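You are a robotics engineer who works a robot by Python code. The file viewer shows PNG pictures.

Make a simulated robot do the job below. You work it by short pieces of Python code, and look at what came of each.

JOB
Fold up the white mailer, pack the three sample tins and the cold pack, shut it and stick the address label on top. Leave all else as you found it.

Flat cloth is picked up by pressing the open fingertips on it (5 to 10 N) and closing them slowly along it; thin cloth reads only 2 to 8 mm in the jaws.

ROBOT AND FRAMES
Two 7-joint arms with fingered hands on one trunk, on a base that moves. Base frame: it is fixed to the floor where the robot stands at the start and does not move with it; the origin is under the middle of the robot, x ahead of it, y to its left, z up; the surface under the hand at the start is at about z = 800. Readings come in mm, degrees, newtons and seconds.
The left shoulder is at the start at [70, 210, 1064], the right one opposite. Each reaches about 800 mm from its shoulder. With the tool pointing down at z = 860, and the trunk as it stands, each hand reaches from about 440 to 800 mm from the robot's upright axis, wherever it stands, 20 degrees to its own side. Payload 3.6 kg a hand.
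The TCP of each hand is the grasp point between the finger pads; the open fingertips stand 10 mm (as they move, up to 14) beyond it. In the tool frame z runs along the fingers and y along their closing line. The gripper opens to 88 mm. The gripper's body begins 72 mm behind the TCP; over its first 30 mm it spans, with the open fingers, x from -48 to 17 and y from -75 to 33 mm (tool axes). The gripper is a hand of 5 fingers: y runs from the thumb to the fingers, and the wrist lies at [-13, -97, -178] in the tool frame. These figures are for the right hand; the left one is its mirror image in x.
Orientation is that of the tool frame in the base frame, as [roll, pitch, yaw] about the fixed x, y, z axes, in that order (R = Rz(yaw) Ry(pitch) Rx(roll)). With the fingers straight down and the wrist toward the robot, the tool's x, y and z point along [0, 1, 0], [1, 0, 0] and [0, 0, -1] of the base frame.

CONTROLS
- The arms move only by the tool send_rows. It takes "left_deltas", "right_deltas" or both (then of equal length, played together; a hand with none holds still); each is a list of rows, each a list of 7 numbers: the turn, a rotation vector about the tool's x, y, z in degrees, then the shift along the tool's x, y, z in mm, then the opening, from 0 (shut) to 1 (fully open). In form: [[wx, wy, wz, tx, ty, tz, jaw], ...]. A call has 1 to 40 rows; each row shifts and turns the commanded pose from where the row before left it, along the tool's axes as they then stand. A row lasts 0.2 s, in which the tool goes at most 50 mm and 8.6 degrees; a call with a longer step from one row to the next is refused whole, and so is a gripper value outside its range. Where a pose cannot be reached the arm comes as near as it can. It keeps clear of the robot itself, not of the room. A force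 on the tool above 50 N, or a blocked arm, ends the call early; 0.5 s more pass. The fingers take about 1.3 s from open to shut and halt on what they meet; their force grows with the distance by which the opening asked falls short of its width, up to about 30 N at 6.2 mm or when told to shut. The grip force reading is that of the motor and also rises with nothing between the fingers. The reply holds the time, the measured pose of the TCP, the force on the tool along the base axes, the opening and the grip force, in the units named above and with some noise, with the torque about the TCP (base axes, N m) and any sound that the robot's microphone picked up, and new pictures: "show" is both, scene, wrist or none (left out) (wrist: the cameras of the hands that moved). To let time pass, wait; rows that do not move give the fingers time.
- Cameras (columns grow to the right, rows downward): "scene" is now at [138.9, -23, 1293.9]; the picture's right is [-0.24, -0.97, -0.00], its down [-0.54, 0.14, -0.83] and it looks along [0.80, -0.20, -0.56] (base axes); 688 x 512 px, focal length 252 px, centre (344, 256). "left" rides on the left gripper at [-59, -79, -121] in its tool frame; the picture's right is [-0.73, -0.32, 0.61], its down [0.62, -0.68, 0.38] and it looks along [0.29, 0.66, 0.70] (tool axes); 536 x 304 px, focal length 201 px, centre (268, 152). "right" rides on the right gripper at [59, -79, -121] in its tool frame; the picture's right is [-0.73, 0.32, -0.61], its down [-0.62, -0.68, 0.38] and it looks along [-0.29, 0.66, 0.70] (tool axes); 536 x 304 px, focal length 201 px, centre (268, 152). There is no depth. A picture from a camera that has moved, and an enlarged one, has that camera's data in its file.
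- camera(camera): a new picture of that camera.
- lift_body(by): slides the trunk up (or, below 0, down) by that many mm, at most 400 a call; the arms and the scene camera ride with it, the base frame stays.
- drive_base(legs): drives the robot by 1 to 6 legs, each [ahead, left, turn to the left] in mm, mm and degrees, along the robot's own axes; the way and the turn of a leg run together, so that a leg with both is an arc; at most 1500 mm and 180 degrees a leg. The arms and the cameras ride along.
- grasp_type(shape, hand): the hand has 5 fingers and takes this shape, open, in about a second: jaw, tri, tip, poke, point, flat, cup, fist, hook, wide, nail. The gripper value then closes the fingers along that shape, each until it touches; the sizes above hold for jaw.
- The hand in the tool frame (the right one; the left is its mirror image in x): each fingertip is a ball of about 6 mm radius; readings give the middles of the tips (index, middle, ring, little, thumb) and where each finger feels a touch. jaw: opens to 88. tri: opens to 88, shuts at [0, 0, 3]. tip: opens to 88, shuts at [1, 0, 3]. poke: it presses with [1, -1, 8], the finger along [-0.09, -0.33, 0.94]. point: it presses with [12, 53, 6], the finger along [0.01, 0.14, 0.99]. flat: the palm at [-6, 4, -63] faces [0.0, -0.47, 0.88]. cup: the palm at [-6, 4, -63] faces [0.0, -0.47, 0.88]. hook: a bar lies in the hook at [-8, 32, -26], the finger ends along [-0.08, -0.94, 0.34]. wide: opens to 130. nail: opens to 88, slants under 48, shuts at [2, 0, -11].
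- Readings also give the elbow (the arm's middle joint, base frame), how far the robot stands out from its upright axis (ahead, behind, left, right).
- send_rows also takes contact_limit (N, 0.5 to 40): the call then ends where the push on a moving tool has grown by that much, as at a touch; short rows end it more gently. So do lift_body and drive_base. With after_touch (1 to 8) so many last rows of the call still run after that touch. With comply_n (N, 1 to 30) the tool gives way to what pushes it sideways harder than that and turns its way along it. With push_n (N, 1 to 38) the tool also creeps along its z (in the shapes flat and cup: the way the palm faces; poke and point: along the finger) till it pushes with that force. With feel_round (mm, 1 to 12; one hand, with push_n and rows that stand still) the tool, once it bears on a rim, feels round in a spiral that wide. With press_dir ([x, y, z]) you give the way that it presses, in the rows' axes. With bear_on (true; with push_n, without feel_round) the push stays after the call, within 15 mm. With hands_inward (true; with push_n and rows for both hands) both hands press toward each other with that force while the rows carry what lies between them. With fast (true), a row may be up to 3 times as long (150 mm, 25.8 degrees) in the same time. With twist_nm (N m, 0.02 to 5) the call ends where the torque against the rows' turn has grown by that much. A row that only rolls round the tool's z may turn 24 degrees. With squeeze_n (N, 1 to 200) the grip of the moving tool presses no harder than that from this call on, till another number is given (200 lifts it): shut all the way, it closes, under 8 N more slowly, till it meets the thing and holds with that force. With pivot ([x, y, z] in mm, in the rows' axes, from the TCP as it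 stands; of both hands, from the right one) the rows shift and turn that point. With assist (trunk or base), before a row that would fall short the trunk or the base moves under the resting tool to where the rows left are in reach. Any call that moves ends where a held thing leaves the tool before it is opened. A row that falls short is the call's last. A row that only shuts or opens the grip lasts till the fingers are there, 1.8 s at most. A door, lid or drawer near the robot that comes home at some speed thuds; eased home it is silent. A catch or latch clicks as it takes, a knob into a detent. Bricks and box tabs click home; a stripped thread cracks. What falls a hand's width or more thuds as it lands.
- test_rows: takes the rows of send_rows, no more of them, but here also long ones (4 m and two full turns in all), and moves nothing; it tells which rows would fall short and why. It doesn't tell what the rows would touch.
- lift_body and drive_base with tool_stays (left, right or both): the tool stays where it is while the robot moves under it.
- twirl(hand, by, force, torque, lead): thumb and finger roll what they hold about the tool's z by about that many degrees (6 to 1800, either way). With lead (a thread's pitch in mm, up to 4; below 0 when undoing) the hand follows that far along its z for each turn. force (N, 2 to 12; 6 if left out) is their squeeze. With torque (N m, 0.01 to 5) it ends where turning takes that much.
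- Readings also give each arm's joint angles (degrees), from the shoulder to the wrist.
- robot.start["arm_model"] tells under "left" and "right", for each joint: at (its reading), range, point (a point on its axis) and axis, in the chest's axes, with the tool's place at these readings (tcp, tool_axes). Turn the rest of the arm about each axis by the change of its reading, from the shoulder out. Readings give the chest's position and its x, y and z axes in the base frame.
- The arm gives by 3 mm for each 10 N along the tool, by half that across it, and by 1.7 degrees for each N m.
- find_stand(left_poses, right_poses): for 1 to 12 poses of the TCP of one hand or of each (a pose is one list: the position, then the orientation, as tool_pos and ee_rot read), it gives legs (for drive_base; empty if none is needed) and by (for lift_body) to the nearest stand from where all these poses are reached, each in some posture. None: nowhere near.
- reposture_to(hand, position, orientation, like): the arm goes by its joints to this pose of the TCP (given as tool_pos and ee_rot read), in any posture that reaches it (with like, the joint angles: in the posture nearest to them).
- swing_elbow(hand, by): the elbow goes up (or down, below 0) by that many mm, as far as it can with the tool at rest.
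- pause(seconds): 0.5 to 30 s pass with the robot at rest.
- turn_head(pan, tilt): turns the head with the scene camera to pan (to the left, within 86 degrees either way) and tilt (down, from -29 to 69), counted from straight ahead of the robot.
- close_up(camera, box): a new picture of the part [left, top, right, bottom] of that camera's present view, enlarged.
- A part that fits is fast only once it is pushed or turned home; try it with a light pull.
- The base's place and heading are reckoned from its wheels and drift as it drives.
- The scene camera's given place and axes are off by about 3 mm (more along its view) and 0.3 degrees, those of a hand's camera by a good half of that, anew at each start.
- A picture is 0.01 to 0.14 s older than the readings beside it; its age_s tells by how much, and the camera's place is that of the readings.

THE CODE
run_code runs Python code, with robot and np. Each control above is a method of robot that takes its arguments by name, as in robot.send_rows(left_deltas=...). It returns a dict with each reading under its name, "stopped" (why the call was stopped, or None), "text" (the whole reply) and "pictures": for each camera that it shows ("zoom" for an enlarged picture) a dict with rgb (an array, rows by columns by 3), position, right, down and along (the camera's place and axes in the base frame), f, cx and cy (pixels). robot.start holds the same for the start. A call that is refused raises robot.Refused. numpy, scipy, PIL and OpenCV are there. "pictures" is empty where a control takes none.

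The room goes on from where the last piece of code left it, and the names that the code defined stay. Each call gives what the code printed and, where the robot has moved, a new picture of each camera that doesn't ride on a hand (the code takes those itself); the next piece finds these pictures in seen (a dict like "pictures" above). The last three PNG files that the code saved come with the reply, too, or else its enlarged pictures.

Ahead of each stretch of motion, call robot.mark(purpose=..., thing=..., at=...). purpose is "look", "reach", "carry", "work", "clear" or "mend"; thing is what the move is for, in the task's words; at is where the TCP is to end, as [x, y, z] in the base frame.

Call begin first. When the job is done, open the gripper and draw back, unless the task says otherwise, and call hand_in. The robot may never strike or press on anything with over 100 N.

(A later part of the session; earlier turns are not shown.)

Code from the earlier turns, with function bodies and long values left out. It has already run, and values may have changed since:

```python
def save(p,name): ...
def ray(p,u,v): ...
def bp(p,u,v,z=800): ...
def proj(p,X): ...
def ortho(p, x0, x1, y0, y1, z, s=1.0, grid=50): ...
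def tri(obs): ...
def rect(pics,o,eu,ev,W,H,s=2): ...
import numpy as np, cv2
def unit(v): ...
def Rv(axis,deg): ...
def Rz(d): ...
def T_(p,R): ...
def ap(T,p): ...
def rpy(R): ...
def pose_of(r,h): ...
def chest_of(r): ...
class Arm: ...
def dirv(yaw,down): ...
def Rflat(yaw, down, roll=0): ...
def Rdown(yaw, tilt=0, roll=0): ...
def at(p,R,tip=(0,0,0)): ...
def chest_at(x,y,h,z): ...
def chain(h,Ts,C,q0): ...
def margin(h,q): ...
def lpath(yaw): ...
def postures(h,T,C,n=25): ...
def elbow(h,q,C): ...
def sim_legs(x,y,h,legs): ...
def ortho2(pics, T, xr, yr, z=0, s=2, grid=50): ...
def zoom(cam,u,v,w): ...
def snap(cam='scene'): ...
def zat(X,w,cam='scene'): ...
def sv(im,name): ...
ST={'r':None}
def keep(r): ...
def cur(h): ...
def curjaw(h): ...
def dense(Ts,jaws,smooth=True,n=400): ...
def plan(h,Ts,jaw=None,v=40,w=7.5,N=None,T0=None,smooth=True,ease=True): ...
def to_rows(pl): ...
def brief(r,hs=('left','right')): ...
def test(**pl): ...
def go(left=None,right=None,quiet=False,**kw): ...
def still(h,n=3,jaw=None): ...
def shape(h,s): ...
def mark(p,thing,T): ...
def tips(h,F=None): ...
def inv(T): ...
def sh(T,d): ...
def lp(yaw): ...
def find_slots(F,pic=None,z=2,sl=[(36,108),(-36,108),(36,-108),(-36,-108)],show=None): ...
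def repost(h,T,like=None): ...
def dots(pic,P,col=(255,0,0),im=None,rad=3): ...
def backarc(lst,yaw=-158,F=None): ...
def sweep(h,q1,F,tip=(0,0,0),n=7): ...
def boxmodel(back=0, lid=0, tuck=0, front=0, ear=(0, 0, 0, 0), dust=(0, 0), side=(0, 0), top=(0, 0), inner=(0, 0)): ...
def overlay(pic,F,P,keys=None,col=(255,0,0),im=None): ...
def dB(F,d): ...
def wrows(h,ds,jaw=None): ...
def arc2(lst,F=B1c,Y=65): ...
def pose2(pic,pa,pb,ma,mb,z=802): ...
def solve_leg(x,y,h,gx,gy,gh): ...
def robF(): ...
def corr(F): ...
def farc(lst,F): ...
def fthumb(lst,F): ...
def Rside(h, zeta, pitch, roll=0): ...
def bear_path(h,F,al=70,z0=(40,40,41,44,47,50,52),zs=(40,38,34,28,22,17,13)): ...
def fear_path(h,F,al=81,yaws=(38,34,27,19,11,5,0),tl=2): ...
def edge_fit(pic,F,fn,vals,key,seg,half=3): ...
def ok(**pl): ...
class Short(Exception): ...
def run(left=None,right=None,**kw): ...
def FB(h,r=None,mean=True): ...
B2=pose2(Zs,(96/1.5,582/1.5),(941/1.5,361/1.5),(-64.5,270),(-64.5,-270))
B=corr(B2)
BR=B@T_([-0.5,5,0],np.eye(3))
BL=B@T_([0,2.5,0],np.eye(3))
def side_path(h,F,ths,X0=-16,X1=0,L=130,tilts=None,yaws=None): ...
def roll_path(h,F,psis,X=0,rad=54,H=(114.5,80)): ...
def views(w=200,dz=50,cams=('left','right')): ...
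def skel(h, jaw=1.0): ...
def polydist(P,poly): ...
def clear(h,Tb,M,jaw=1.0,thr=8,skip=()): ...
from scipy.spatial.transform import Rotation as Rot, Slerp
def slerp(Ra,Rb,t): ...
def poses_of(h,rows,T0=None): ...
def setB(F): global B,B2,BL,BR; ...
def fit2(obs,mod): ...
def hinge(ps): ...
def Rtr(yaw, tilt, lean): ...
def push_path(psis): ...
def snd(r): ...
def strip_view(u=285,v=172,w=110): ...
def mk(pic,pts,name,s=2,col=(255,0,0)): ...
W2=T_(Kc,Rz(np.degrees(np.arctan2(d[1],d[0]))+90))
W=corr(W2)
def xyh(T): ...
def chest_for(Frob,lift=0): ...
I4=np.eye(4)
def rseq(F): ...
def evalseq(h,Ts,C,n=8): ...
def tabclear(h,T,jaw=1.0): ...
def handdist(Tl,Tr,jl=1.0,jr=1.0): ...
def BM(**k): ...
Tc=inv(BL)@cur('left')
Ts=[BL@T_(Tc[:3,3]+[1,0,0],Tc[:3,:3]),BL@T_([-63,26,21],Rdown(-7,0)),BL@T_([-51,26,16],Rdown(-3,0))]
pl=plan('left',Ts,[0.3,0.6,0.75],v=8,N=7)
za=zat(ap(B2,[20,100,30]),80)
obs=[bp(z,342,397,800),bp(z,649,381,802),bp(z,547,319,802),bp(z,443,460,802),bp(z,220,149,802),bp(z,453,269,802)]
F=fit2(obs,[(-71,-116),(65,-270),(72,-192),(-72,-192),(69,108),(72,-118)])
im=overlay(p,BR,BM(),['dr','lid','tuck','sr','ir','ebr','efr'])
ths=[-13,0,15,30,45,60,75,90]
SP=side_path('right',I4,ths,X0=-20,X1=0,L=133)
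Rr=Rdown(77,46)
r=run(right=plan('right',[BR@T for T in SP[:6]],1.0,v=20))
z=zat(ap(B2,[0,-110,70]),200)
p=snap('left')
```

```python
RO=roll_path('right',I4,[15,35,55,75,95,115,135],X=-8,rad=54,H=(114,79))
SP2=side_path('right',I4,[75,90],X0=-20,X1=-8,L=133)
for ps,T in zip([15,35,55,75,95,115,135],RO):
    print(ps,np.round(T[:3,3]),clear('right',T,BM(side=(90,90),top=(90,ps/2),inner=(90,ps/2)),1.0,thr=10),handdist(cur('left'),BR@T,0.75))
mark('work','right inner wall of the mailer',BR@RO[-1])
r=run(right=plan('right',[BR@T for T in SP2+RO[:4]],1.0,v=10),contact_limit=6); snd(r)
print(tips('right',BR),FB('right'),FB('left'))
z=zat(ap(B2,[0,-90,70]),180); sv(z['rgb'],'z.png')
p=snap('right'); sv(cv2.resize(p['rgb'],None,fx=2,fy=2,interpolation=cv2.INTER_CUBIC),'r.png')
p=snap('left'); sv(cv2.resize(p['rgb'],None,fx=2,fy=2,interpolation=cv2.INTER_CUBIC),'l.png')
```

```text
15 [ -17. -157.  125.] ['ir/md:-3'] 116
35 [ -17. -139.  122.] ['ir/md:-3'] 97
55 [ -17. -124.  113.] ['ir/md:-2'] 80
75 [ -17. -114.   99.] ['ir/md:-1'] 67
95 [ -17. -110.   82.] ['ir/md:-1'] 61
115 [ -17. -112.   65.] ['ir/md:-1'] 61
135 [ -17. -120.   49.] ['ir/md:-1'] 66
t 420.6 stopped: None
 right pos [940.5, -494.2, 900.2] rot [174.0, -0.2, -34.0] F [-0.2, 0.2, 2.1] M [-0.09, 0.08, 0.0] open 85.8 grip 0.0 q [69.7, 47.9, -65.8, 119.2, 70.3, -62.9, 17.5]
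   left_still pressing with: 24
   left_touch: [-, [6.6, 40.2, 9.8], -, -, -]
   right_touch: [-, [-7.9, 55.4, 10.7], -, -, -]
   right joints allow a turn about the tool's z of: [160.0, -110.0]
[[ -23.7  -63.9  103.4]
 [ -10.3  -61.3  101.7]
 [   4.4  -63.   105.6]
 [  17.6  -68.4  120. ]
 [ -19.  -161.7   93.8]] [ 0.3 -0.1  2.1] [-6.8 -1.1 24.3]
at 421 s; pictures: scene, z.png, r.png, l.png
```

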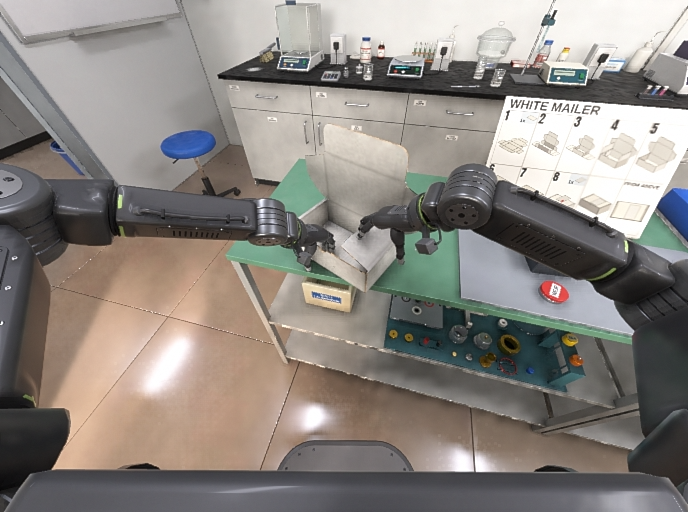

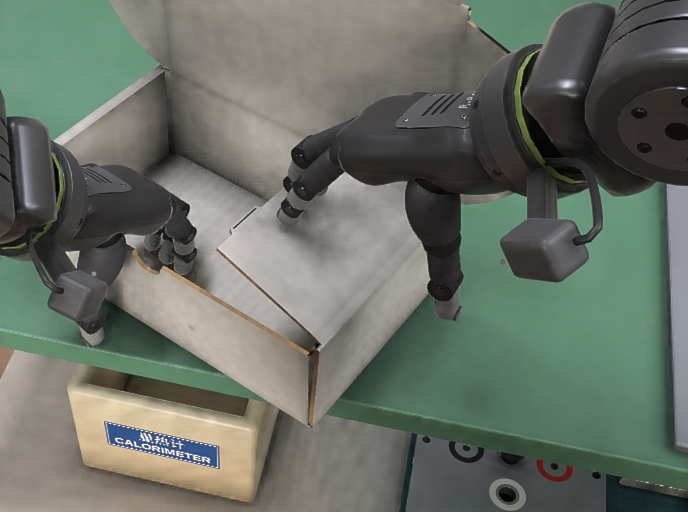

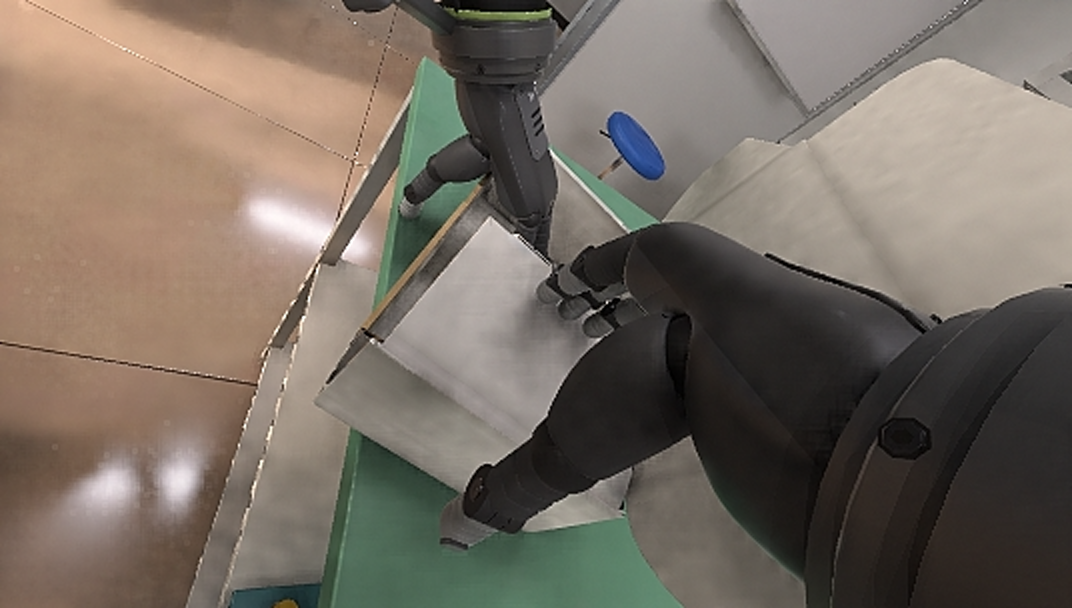

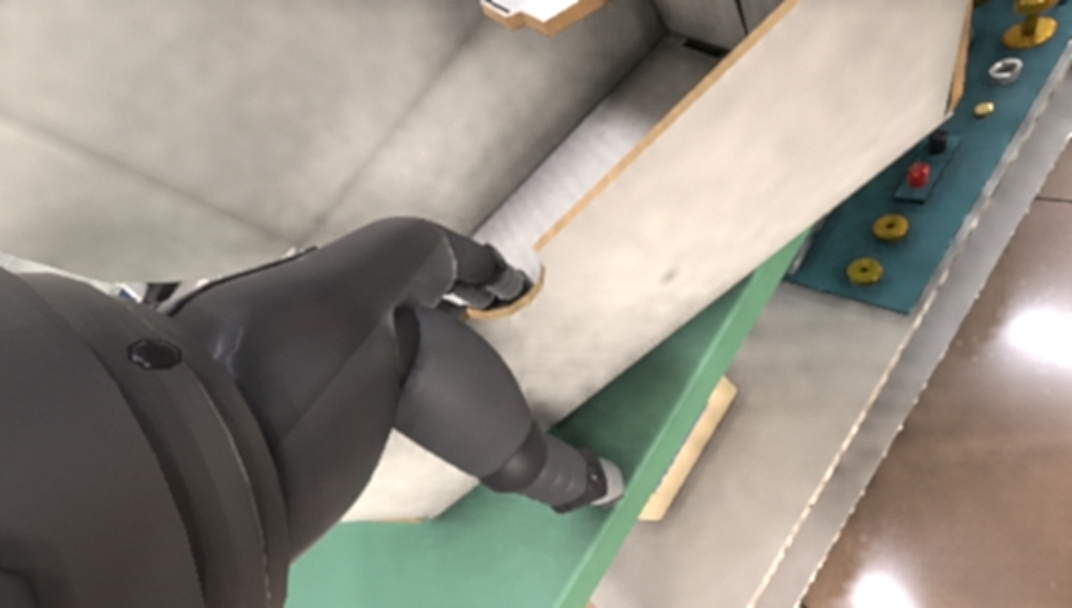

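```python
Ts=[];js=[]
for ps,Yt in ((95,-152),(115,-135),(135,-127.5),(155,-126),(170,-125.5)):
    a=np.radians(ps); H=hinge(ps); Yf=-(H[0]-54*np.sin(a)+7*np.cos(a)); zf=H[1]+54*np.cos(a)+7.5*np.sin(a)
    g=(Yf-Yt)/2; j=(g-6)/44; T=T_([-12,(Yf+Yt)/2,zf+3],Rdown(90,np.interp(ps,[75,115],[5,0])*0)); Ts.append(T); js.append(float(j))
    print(ps,np.round(T[:3,3]),round(j,2),clear('right',T,BM(side=(90,90),top=(90,ps/2),inner=(90,ps/2)),j,thr=6))
Ts.append(T_([-12,-113.5,26],Rdown(90,0))); js.append(0.0)
pl=plan('right',[BR@T for T in Ts],js,v=7,N=16)
print([round(x[6],2) for x in to_rows(pl)])
r=run(right=to_rows(pl)+still('right',3,0.0),squeeze_n=18); snd(r)
print(tips('right',BR),FB('right'),FB('left'))
z=zat(ap(B2,[0,-90,50]),150); sv(z['rgb'],'z.png')
p=snap('right'); sv(cv2.resize(p['rgb'],None,fx=2,fy=2,interpolation=cv2.INTER_CUBIC),'r.png')
p=snap('left'); sv(cv2.resize(p['rgb'],None,fx=2,fy=2,interpolation=cv2.INTER_CUBIC),'l.png')
```

```text
95 [ -12. -105.   86.] 0.93 ['ir/md:-0']
115 [-12. -98.  66.] 0.71 ['ir/md:-0']
135 [-12. -98.  49.] 0.54 ['sr/th:2', 'ir/md:-0']
155 [ -12. -104.   35.] 0.36 ['sr/th:1', 'ir/md:-0']
170 [ -12. -110.   28.] 0.21 ['sr/th:0', 'ir/md:-0']
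[0.99, 0.96, 0.94, 0.89, 0.84, 0.78, 0.72, 0.66, 0.6, 0.54, 0.47, 0.41, 0.33, 0.24, 0.08, 0.0]
t 424.6 stopped: None
 right pos [933.4, -489.1, 835.7] rot [179.4, 0.4, -33.7] F [-1.5, 1.3, 19.0] M [-0.12, 0.11, 0.1] open 25.5 grip 18.2 q [65.1, 45.4, -70.2, 114.0, 65.8, -61.8, 14.3]
   left_mean force: [4.16, -2.92, 22.93]
   left_still pressing with: 24
   left_touch: [-, [7.3, 40.9, 8.7], -, -, -]
   right_mean force: [-1.72, 0.44, 19.96]
   right_touch: [[5.1, 14.7, 4.2], [-10.8, 15.4, 5.5], [-23.5, 13.5, 1.7], -, [0.2, -7.9, 0.3]]
   right joints allow a turn about the tool's z of: [150.0, -110.0]
[[ -14.8  -94.    32.5]
 [  -1.   -94.    34. ]
 [  13.5  -94.7   34.8]
 [  25.7  -94.4   46.6]
 [ -10.  -124.3   35.4]] [ 1.7  0.6 20. ] [-5.1  0.1 22.9]
at 425 s; pictures: scene, z.png, r.png, l.png
```

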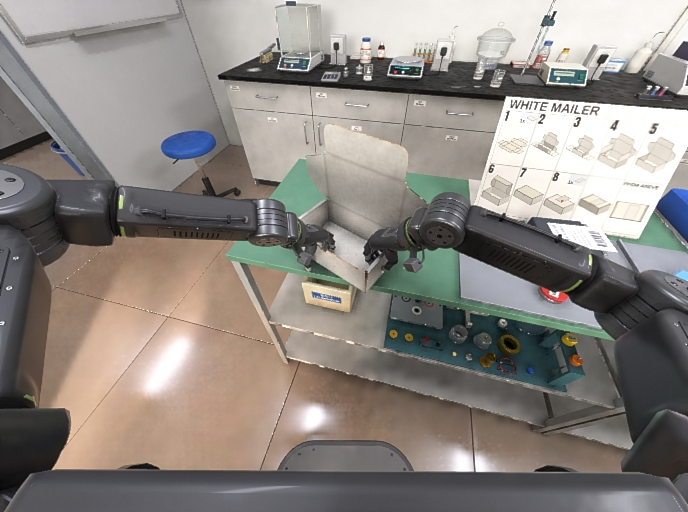

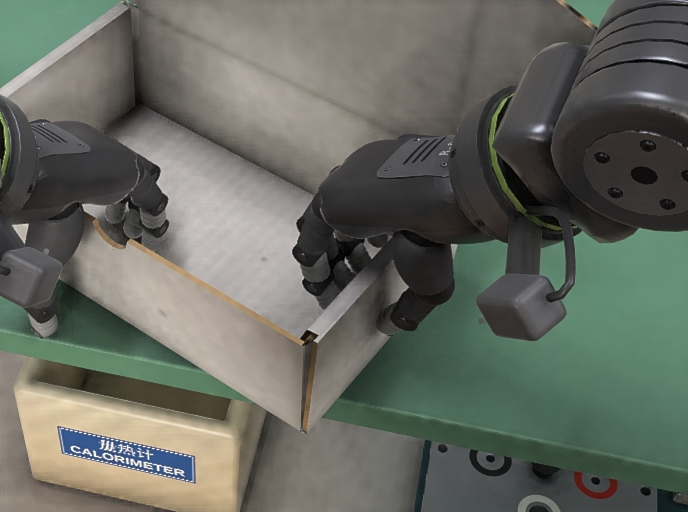

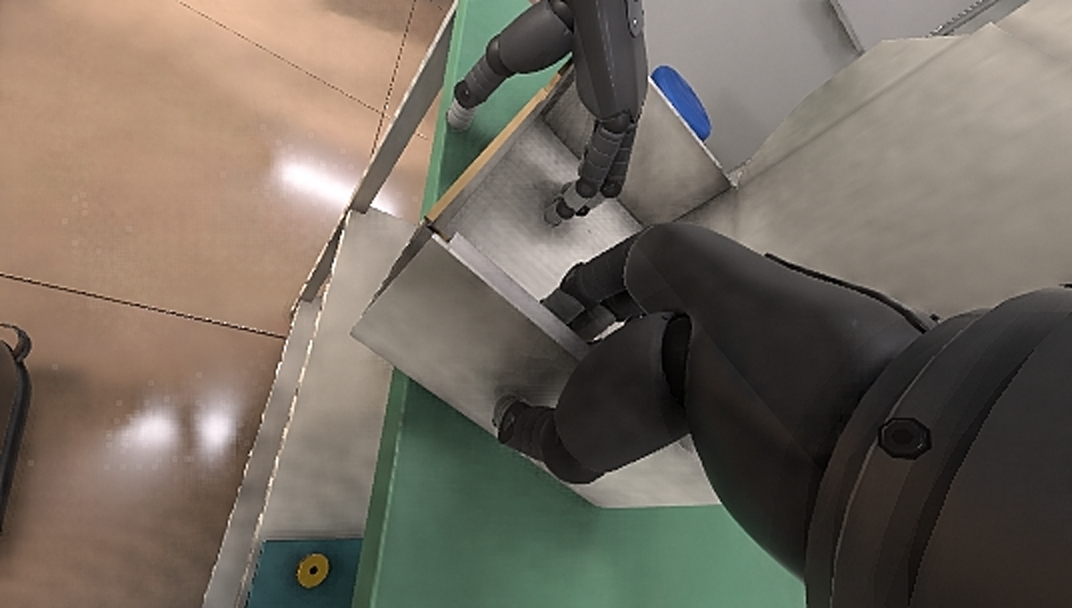

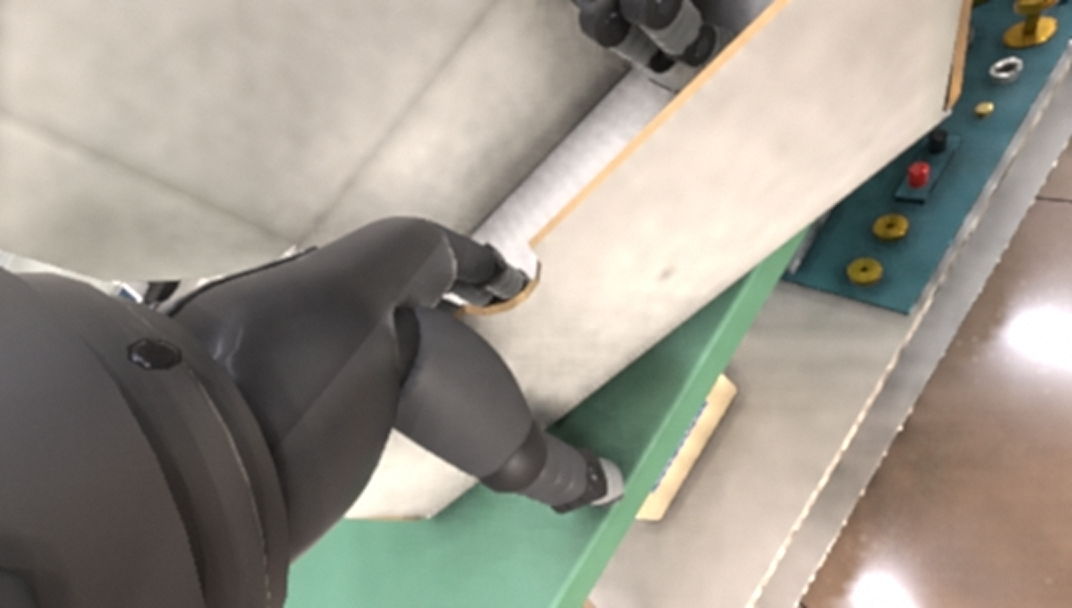

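```python
rr=wrows('right',[dB(B,[0,0,3])]*4,0.0)+still('right',5,0.0)
r=go(right=rr,squeeze_n=22); snd(r)
print(tips('right',BR),FB('right'),FB('left'))
z=zat(ap(B2,[-20,-100,50]),110); sv(z['rgb'],'z.png')
```

```text
t 427.0 stopped: None
 right pos [936.4, -486.7, 837.8] rot [-179.5, 0.2, -33.8] F [3.3, 7.5, 0.4] M [-0.05, -0.01, 0.05] open 12.4 grip 22.0 q [65.6, 45.4, -70.1, 114.3, 66.6, -63.2, 14.4]
   left_mean force: [3.47, -3.65, 25.51]
   left_still pressing with: 24
   left_touch: [-, [6.8, 38.9, 9.2], -, -, -]
   right_mean force: [1.84, 4.94, 0.28]
   right_touch: [[4.9, 6.0, 1.6], [-8.8, 7.3, 2.5], [-23.6, 6.5, -1.7], [-36.5, 6.8, -10.7], [0.0, -2.6, 0.0]]
   right joints allow a turn about the tool's z of: [150.0, -100.0]
[[ -15.8 -106.2   36.3]
 [  -2.5 -105.6   35.6]
 [  11.9 -105.4   39. ]
 [  24.6 -105.4   48. ]
 [ -11.3 -122.6   37.6]] [ 1.2 -5.1  0.3] [-4.9  1.1 25.5]
at 427 s; pictures: scene, z.png
```

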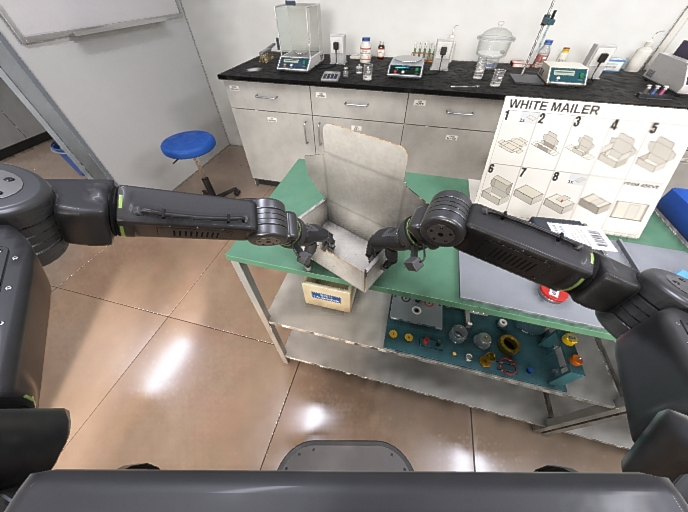

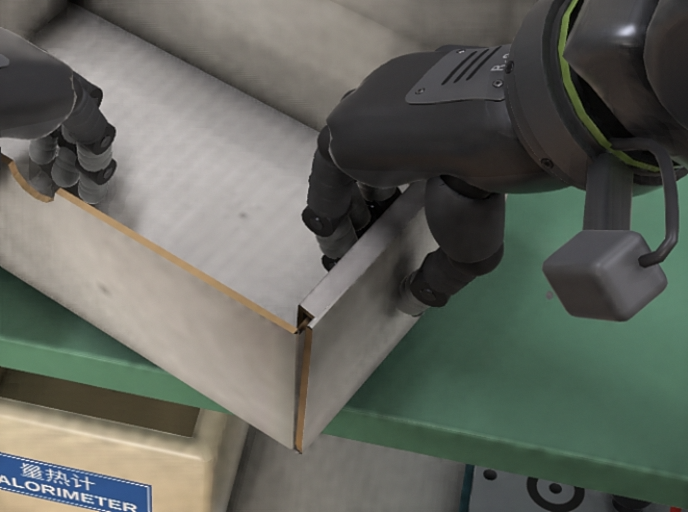

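```python
mark('work','right wall of the mailer',BR@T_([-12,-115,26],np.eye(3)))
rr=wrows('right',[dB(B,[0,-1.5,-3])]+[dB(B,[0,0,-3])]*4,0.0)+still('right',2,0.0)
r=go(right=rr,squeeze_n=16); snd(r)
print(tips('right',BR),FB('right'),FB('left'))
z=zat(ap(B2,[-20,-100,50]),110); sv(z['rgb'],'z.png')
```

```text
t 428.6 stopped: None
 right pos [936.4, -485.5, 831.5] rot [179.9, 0.6, -33.6] F [2.2, 5.3, 19.9] M [0.01, 0.04, 0.05] open 14.1 grip 16.3 q [64.7, 45.6, -70.3, 114.2, 65.6, -62.0, 14.0]
   left_mean force: [3.67, -4.88, 23.93]
   left_still pressing with: 24
   left_touch: [-, [6.9, 40.5, 10.3], -, -, -]
   right_mean force: [1.21, 5.94, 19.25]
   right_touch: [[4.0, 6.4, 1.5], [-9.1, 6.3, 3.2], [-23.2, 6.1, -0.9], [-36.0, 7.2, -11.0], [0.7, -3.0, 0.0]]
   right joints allow a turn about the tool's z of: [150.0, -110.0]
   heard: click, click
SOUND: heard: click, click
[[ -15.  -107.4   30. ]
 [  -2.4 -108.2   29.3]
 [  12.5 -106.3   33. ]
 [  25.2 -106.4   42.1]
 [ -10.3 -124.5   30.8]] [ 2.3 -5.6 19.2] [-5.8  2.  23.9]
at 429 s; pictures: scene, z.png
```

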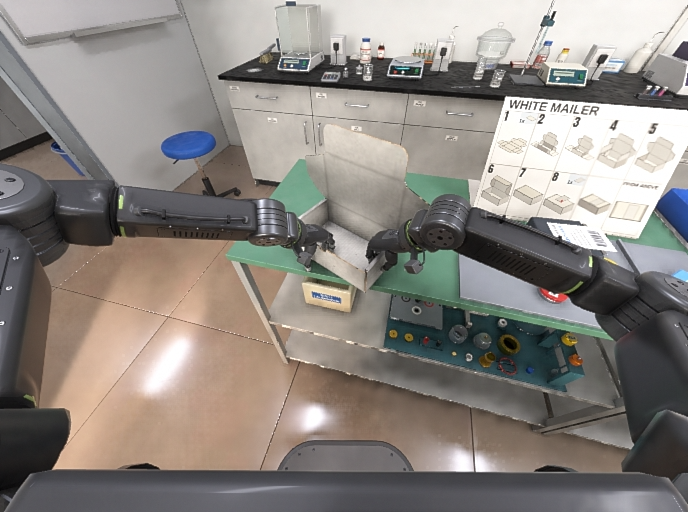

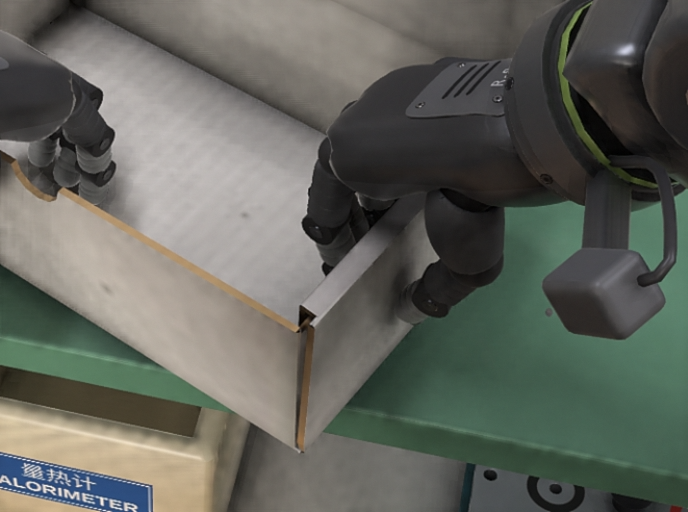

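```python
p=snap('scene')
for nm,u,v,zz in [('green',496,229,822),('red',553,289,822),('yellow',608,266,822),('disp top FL',546,254,890),('disp top BL',532,217,890),('label FL',559,246,892),('label BL',547,224,892),('label FR',619,253,892),('label BR',604,231,892),('ridge back',620,241,815),('ridge front',682,336,815),('pack corner',661,286,820),('pack corner2',680,271,820),('board L',473,211,800),('board R',640,238,800)]:
    print(nm,np.round(ap(inv(W2),bp(p,u,v,zz))))
print(xyh(inv(W)@robF()),xyh(inv(W2)@B2))
zb=zoom('scene',580,160,210); sv(cv2.resize(zb['rgb'],None,fx=1.6,fy=1.6,interpolation=cv2.INTER_CUBIC),'board.png')
```

```text
green [ 247. -672.   22.]
red [  69. -763.   22.]
yellow [ 173. -907.   22.]
disp top FL [ 101. -720.   90.]
disp top BL [ 225. -721.   90.]
label FL [ 131. -752.   92.]
label BL [ 203. -747.   92.]
label FR [ 138. -867.   92.]
label BR [ 208. -865.   92.]
ridge back [ 285. -982.   15.]
ridge front [  16. -976.   15.]
pack corner [ 138. -998.   20.]
pack corner2 [  199. -1065.    20.]
board L [ 346. -629.    0.]
board R [  332. -1060.     0.]
[-456.3 -424.5   14.4] [  86.5 -288.2  -24. ]
at 429 s; pictures: board.png
```

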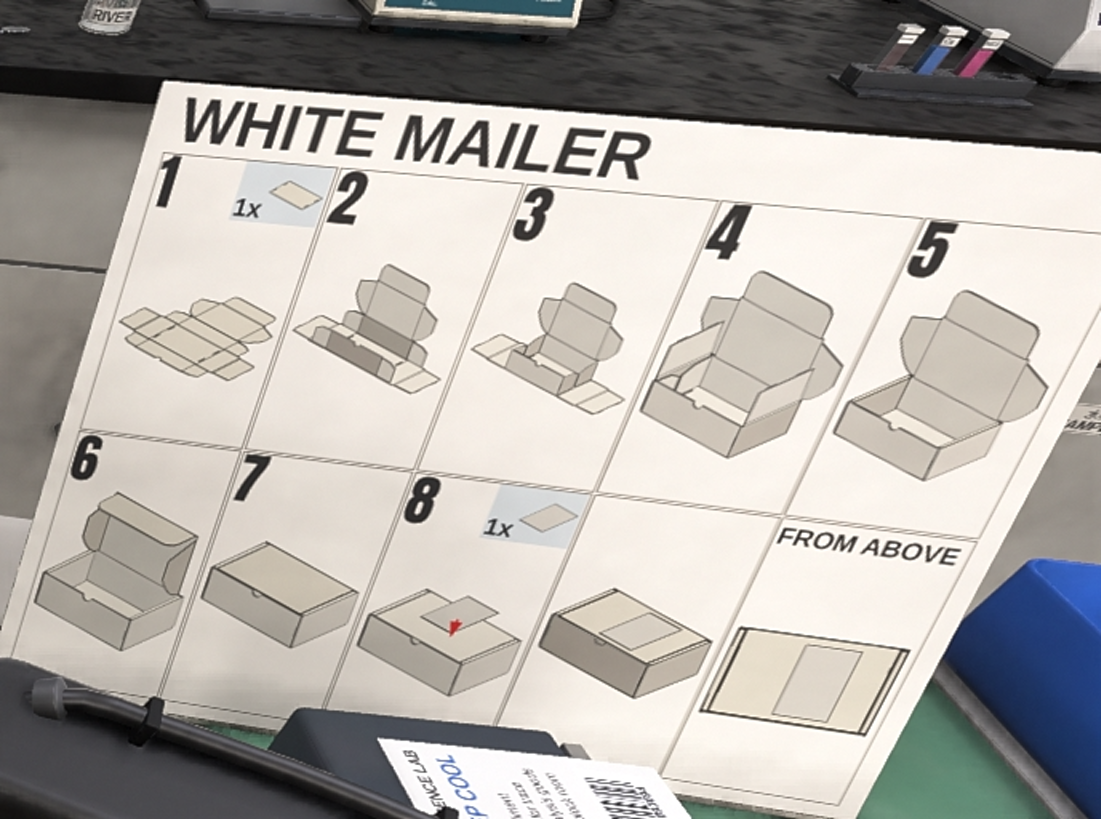

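```python
def flap_pose(h,phi,alpha,zeta,pitch,s=47,r=92):
    sg=1 if h=='left' else -1; a=np.radians(alpha); f=np.radians(phi)
    u=np.array([-np.cos(a),0,np.sin(a)]); m=np.array([-np.sin(a),0,-np.cos(a)])
    p=np.array([69.,sg*106,74])+u*r+s*(np.cos(f)*np.array([0,sg,0])+np.sin(f)*m)
    return T_(p,Rot.from_euler('y',-(90-alpha)*0.6,degrees=True).as_matrix()@Rside(h,zeta,pitch))
def tasks(Fb):
    R={}
    R['pack']=('right',[W@T_([130,-1070,15],Rdown(0,0)),W@T_([130,-1070,150],Rdown(0,0)),W@T_([100,-750,170],Rdown(20,0)),Fb@T_([0,-30,130],Rdown(0,0)),Fb@T_([0,-30,15],Rdown(0,0))])
    R['green']=('right',[W@T_([247,-672,15],Rdown(45,0)),Fb@T_([0,60,130],Rdown(20,0)),Fb@T_([0,60,15],Rdown(20,0))])
    for h in ('left','right'):
        R['flap'+h]=(h,[Fb@flap_pose(h,0,90,25,15,s=95)]+[Fb@flap_pose(h,ph,90,z,15) for ph,z in ((0,30),(45,55),(95,60))]+[Fb@flap_pose(h,95,50,60,15)])
    R['tuck']=('right',[Fb@T_(p,Rdown(25,t)) for p,t in (([-10,-20,225],10),([-70,-20,95],20),([-55,-20,55],38),([-40,-20,115],38))])
    R['stop']=('left',[Fb@T_([55,40,60],Rdown(-35,0))])
    R['label']=('right',[W@T_([172,-855,92],Rdown(80,58)),W@T_([172,-855,150],Rdown(80,58))])
    R['stick']=('right',[Fb@T_([-48,0,130],Rdown(-10,50)),Fb@T_([-48,0,90],Rdown(-10,50))])
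    return R
import time
for (cx,cy,ph),(rx,ry,rh) in [((125,-400,20),(-411,-595,20)),((125,-400,25),(-420,-560,10)),((125,-410,25),(-440,-600,15))]:
    Fb=W@T_([cx,cy,0],Rz(ph)); C=chest_for(W@T_([rx,ry,0],Rz(rh))); C[2,3]=1065; t0=time.time(); out={}
    for k,(h,Ts) in tasks(Fb).items():
        b=evalseq(h,Ts,C,n=6); out[k]=None if b is None else (round(b[1]),round(b[2],1))
    print((cx,cy,ph),(rx,ry,rh),out,round(time.time()-t0))
```

```text
(125, -400, 20) (-411, -595, 20) {'pack': (3, np.float64(0.0)), 'green': (18, np.float64(0.0)), 'flapleft': (12, np.float64(0.0)), 'flapright': (12, np.float64(0.0)), 'tuck': (19, np.float64(0.0)), 'stop': (25, np.float64(0.0)), 'label': None, 'stick': (12, np.float64(0.0))} 6
(125, -400, 25) (-420, -560, 10) {'pack': (9, np.float64(0.0)), 'green': (21, np.float64(0.0)), 'flapleft': (11, np.float64(0.0)), 'flapright': (17, np.float64(0.0)), 'tuck': (25, np.float64(0.0)), 'stop': (23, np.float64(0.0)), 'label': None, 'stick': (16, np.float64(0.0))} 6
(125, -410, 25) (-440, -600, 15) {'pack': (8, np.float64(0.0)), 'green': (20, np.float64(0.0)), 'flapleft': (12, np.float64(0.0)), 'flapright': (17, np.float64(0.0)), 'tuck': (24, np.float64(0.0)), 'stop': (25, np.float64(0.0)), 'label': None, 'stick': (16, np.float64(0.0))} 6
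at 429 s; pictures: none, as the robot has not moved
```

```python
Fb=W@T_([125,-410,0],Rz(25))
for (rx,ry,rh,lz) in [(-430,-600,12,1065),(-430,-660,15,1065),(-430,-660,15,985)]:
    C=chest_for(W@T_([rx,ry,0],Rz(rh))); C[2,3]=lz; out={}
    for yw in (0,30,45,60,75,90):
        b=evalseq('right',[W@T_([165,-855,92],Rdown(yw,55))],C,n=8); out['g%d'%yw]=None if b is None else round(b[1])
    for yw in (-45,-30,-15,0):
        b=evalseq('right',[Fb@T_([-48,0,92],Rdown(yw,50))],C,n=8); out['s%d'%yw]=None if b is None else round(b[1])
    for yw in (70,90):
        b=evalseq('right',[Fb@T_([48,-25,92],Rdown(yw,50))],C,n=8); out['s%d'%yw]=None if b is None else round(b[1])
    print((rx,ry,rh,lz),out)
```

```text
(-430, -600, 12, 1065) {'g0': 20, 'g30': 34, 'g45': 46, 'g60': 32, 'g75': 9, 'g90': None, 's-45': None, 's-30': 5, 's-15': 15, 's0': 23, 's70': 28, 's90': None}
(-430, -660, 15, 1065) {'g0': 16, 'g30': 27, 'g45': 38, 'g60': 41, 'g75': 20, 'g90': None, 's-45': None, 's-30': 2, 's-15': 11, 's0': 21, 's70': 28, 's90': None}
(-430, -660, 15, 985) {'g0': 9, 'g30': 21, 'g45': 32, 'g60': 45, 'g75': 23, 'g90': 2, 's-45': None, 's-30': None, 's-15': 5, 's0': 14, 's70': 33, 's90': None}
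at 429 s; pictures: none, as the robot has not moved
```

```python
Fb=W@T_([125,-410,0],Rz(28)); RN=W@T_([-430,-650,0],Rz(14.4)); RN[2,3]=0
Dd=robF()@inv(RN)   # poses wanted after the drive, as they must stand before it
LPK=Dd@Fb@flap_pose('left',0,90,25,15,s=150)
Tc=cur('left'); T0l=sh(Tc,[0,0,-10])
LW=[sh(Tc,[0,0,45]),sh(Tc,dB(B,[-15,10,100])),T_((Tc[:3,3]+LPK[:3,3])/2+[40,0,50],slerp(Tc[:3,:3],LPK[:3,:3],0.5)),LPK]
pl=plan('left',LW,[0.9,0.9,0.7,0.6],v=38,T0=T0l); lr=to_rows(pl); lr[0][6]=0.9
for T,x in zip(poses_of('left',lr,T0l),lr): print(np.round((inv(W)@T)[:3,3]),clear('left',inv(BL)@T,BM(side=(90,90),top=(90,90),inner=(90,90)),x[6],thr=10))
G=inv(BR)@cur('right'); offR=inv(B)@BR
Ts=[F@offR@G for F in (W@T_([104,-315,2],Rz(-10)),W@T_([122,-375,2],Rz(14)),W@T_([125,-410,1],Rz(30)))]
pr=plan('right',Ts,0.0,v=20,w=5); rr=wrows('right',[dB(B,[0,-1,4.5])]*2,0.0)+still('right',3,0.0)+to_rows(pr)
print(len(lr),len(rr),ok(left=lr,right=rr))
```

```text
[  41. -238.   21.] []
[  41. -237.   58.] []
[  36. -231.   95.] []
[  27. -209.  119.] []
[  22. -189.  124.] []
[  18. -171.  128.] []
[  14. -154.  130.] []
[  10. -137.  132.] []
[   7. -120.  134.] []
[   3. -101.  137.] []
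[ -0. -79. 141.] []
[ -1. -56. 145.] []
[  2. -33. 149.] []
[  8. -10. 153.] []
[ 15.  14. 157.] []
[ 24.  38. 160.] []
[ 34.  62. 164.] []
[ 40.  74. 166.] []
18 17 True
at 429 s; pictures: scene
```

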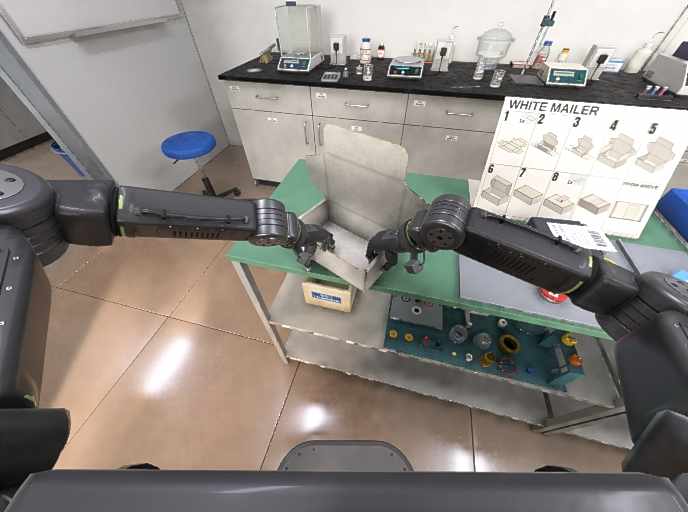

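```python
mark('carry','mailer',Ts[-1])
r=run(left=lr,right=rr,squeeze_n=25); snd(r)
print(np.round((inv(W)@cur('left'))[:3,3]),xyh(inv(W)@cur('right')@inv(G)@inv(offR)),FB('right'))
z=zat(ap(W2,[125,-400,80]),240); sv(z['rgb'],'z.png')
```

```text
t 433.6 stopped: None
 left pos [843.3, -934.2, 968.1] rot [-177.1, 73.0, -44.6] F [0.3, 0.0, 0.6] M [-0.02, 0.01, -0.04] open 52.5 grip 0.1 q [86.3, 81.1, -95.0, 101.0, 40.4, -8.5, 128.9]
 right pos [817.5, -334.5, 833.1] rot [179.6, 0.0, 20.2] F [1.1, 0.2, 3.7] M [-0.04, -0.02, 0.04] open 11.6 grip 24.7 q [96.5, 32.2, -120.6, 46.9, 151.0, -81.0, -104.0]
   right_touch: [[4.1, 7.8, 2.0], [-7.6, 6.9, 1.4], [-21.3, 6.3, 0.0], -, [0.7, -1.2, 0.2]]
   left joints allow a turn about the tool's z of: [0.0, -110.0]
   right joints allow a turn about the tool's z of: [60.0, 0.0]
[ 46.  72. 168.] [ 126.9 -411.8   29.8] [-0.8 -0.8  3.7]
at 434 s; pictures: scene, z.png
```

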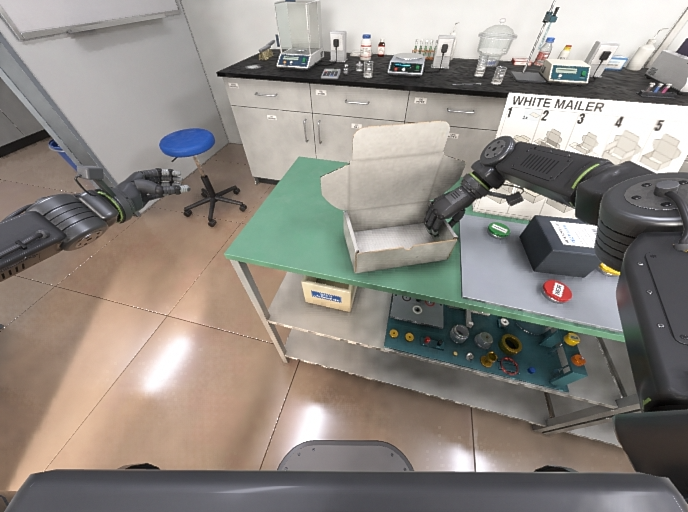

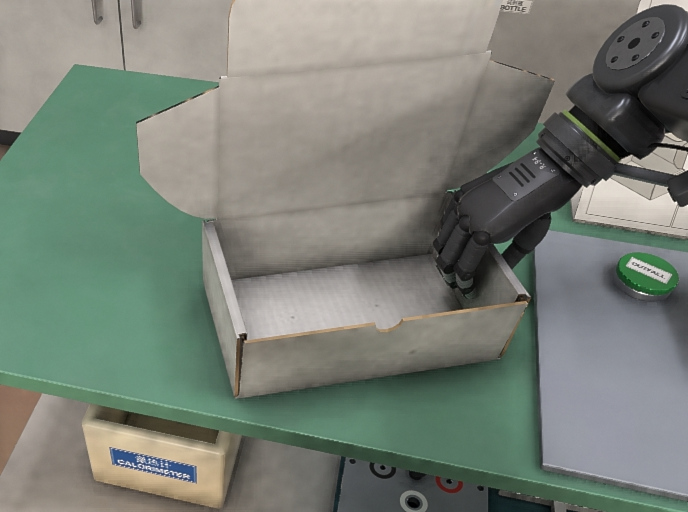

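```python
Tc=cur('right')
RPK=Dd@W@T_([45,-1060,165],Rdown(0,0))
RW=[sh(Tc,[0,0,25]),sh(Tc,W[:3,:3]@[-10,-5,80]),W@T_([115,-580,160],Rdown(85,0)),W@T_([60,-710,178],Rdown(42,0)),RPK]
rr=still('right',1,0.45)+to_rows(plan('right',RW,[0.5,0.5,0.7,0.9,1.0],v=38))
rr[1][6]=0.47; rr[2][6]=max(rr[2][6],0.5); print([round(x[6],2) for x in rr])
for x in rr: x[6]=max(x[6],0.45)
Fnow=cur('right')@inv(G)
print([clear('right',inv(Fnow)@T,BM(side=(90,90),top=(90,90),inner=(90,90)),x[6],thr=6) for T,x in zip(poses_of('right',rr),rr)])
mark('clear','mailer',RPK)
r=run(right=rr,squeeze_n=200); snd(r)
x,y,h=ST['r']['robot x, y, heading']; g=xyh(RN); leg=solve_leg(x,y,h,g[0],g[1],g[2]); print(leg)
mark('reach','cold pack',W@T_([45,-1060,165],np.eye(3)))
r=keep(robot.drive_base(legs=[leg])); brief(r); print(xyh(inv(W)@robF()))
```

```text
[0.45, 0.47, 0.5, 0.48, 0.5, 0.53, 0.58, 0.61, 0.64, 0.67, 0.71, 0.75, 0.78, 0.81, 0.84, 0.88, 0.91, 0.92, 0.94, 0.96, 0.98, 0.99, 1.0]
[[], [], [], [], [], [], [], [], [], [], [], [], [], [], [], [], [], [], [], [], [], [], []]
t 439.9 stopped: None
 right pos [1023.8, -46.2, 965.0] rot [179.9, 0.2, -99.8] F [0.8, 0.6, 0.1] M [-0.02, 0.03, 0.02] open 85.0 grip 0.1 q [118.2, 111.3, -94.2, 118.8, 78.2, -79.6, 20.7]
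   right joints allow a turn about the tool's z of: [120.0, -60.0]
[-30.44147635036413, -224.98332497678635, 0.0]
t 442.5 stopped: None
 left pos [855.9, -710.8, 967.2] rot [-177.0, 72.8, -44.5] F [0.6, 0.1, 0.3] M [-0.02, 0.0, 0.02] open 52.5 grip 0.1 q [85.1, 80.7, -94.3, 100.6, 38.6, -8.3, 130.4]
 right pos [1037.2, 175.1, 964.1] rot [180.0, 0.2, -99.8] F [-0.1, -1.0, -0.4] M [-0.01, -0.01, -0.01] open 85.0 grip 0.0 q [118.2, 111.3, -94.2, 118.8, 78.1, -79.7, 20.7]
[-431.1 -649.3   14.2]
at 442 s; pictures: scene
```

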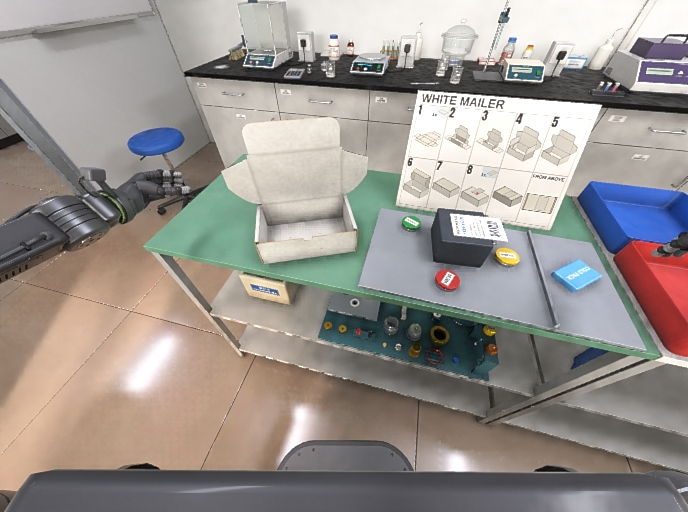

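```python
zp=zoom('scene',577,275,115); sv(zp['rgb'],'zp.png')
zy=zoom('scene',478,250,130); sv(cv2.resize(zy['rgb'],None,fx=1.5,fy=1.5,interpolation=cv2.INTER_CUBIC),'zy.png')
zg=zoom('scene',410,230,115)
zb=zoom('scene',305,215,160)
pr=snap('right'); sv(cv2.resize(pr['rgb'],None,fx=2,fy=2,interpolation=cv2.INTER_CUBIC),'r.png')
```

```text
at 442 s; pictures: zp.png, zy.png, r.png
```

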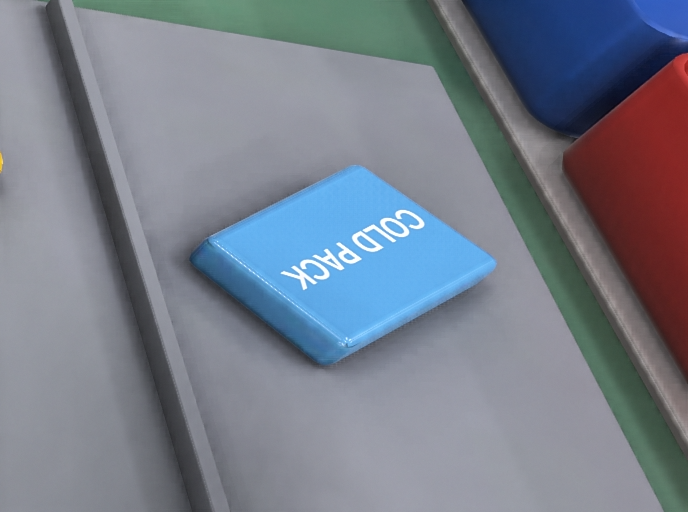

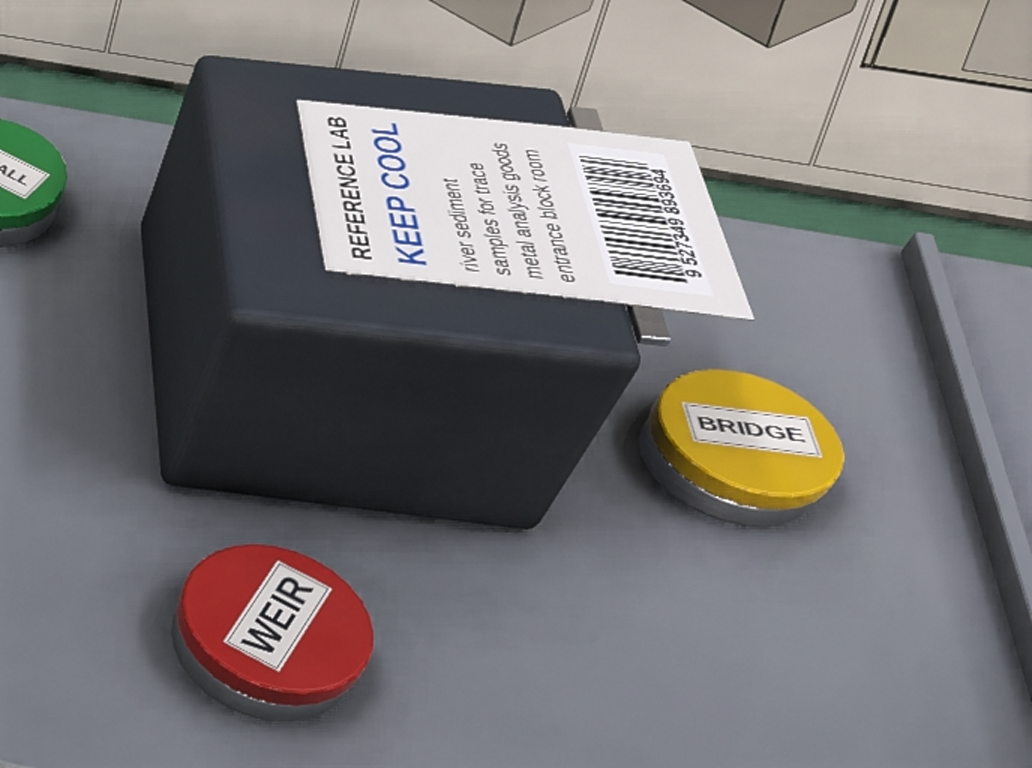

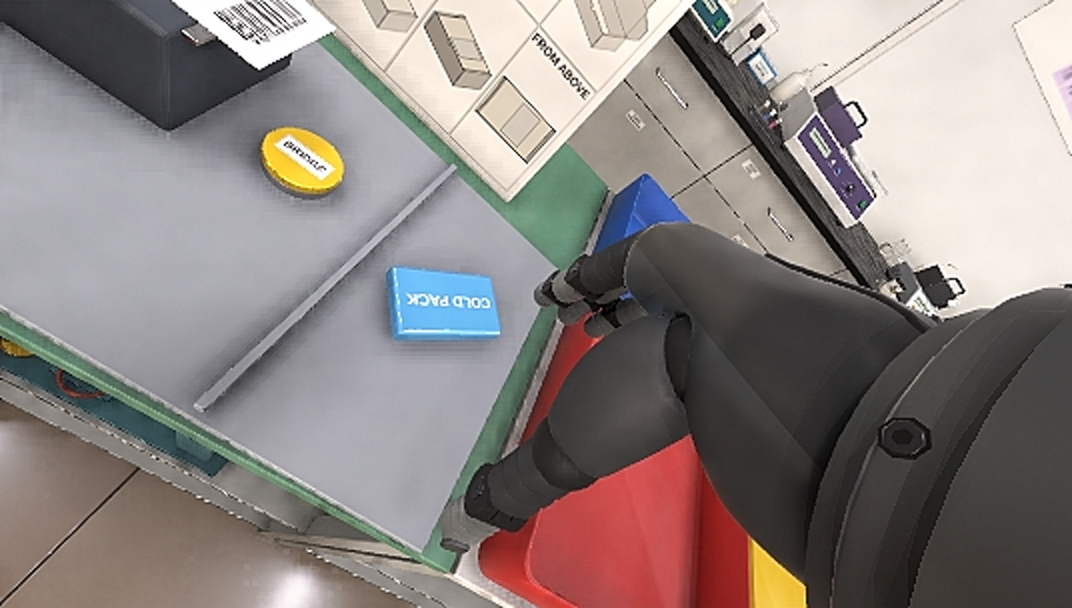

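```python
sv(zg['rgb'],'zg.png'); sv(zb['rgb'],'zb.png')
sv(ortho2([snap('scene')],W2,(-40,360),(-1250,-250),6,1.2,50),'top.png')
```

```text
at 442 s; pictures: zg.png, zb.png, top.png
```

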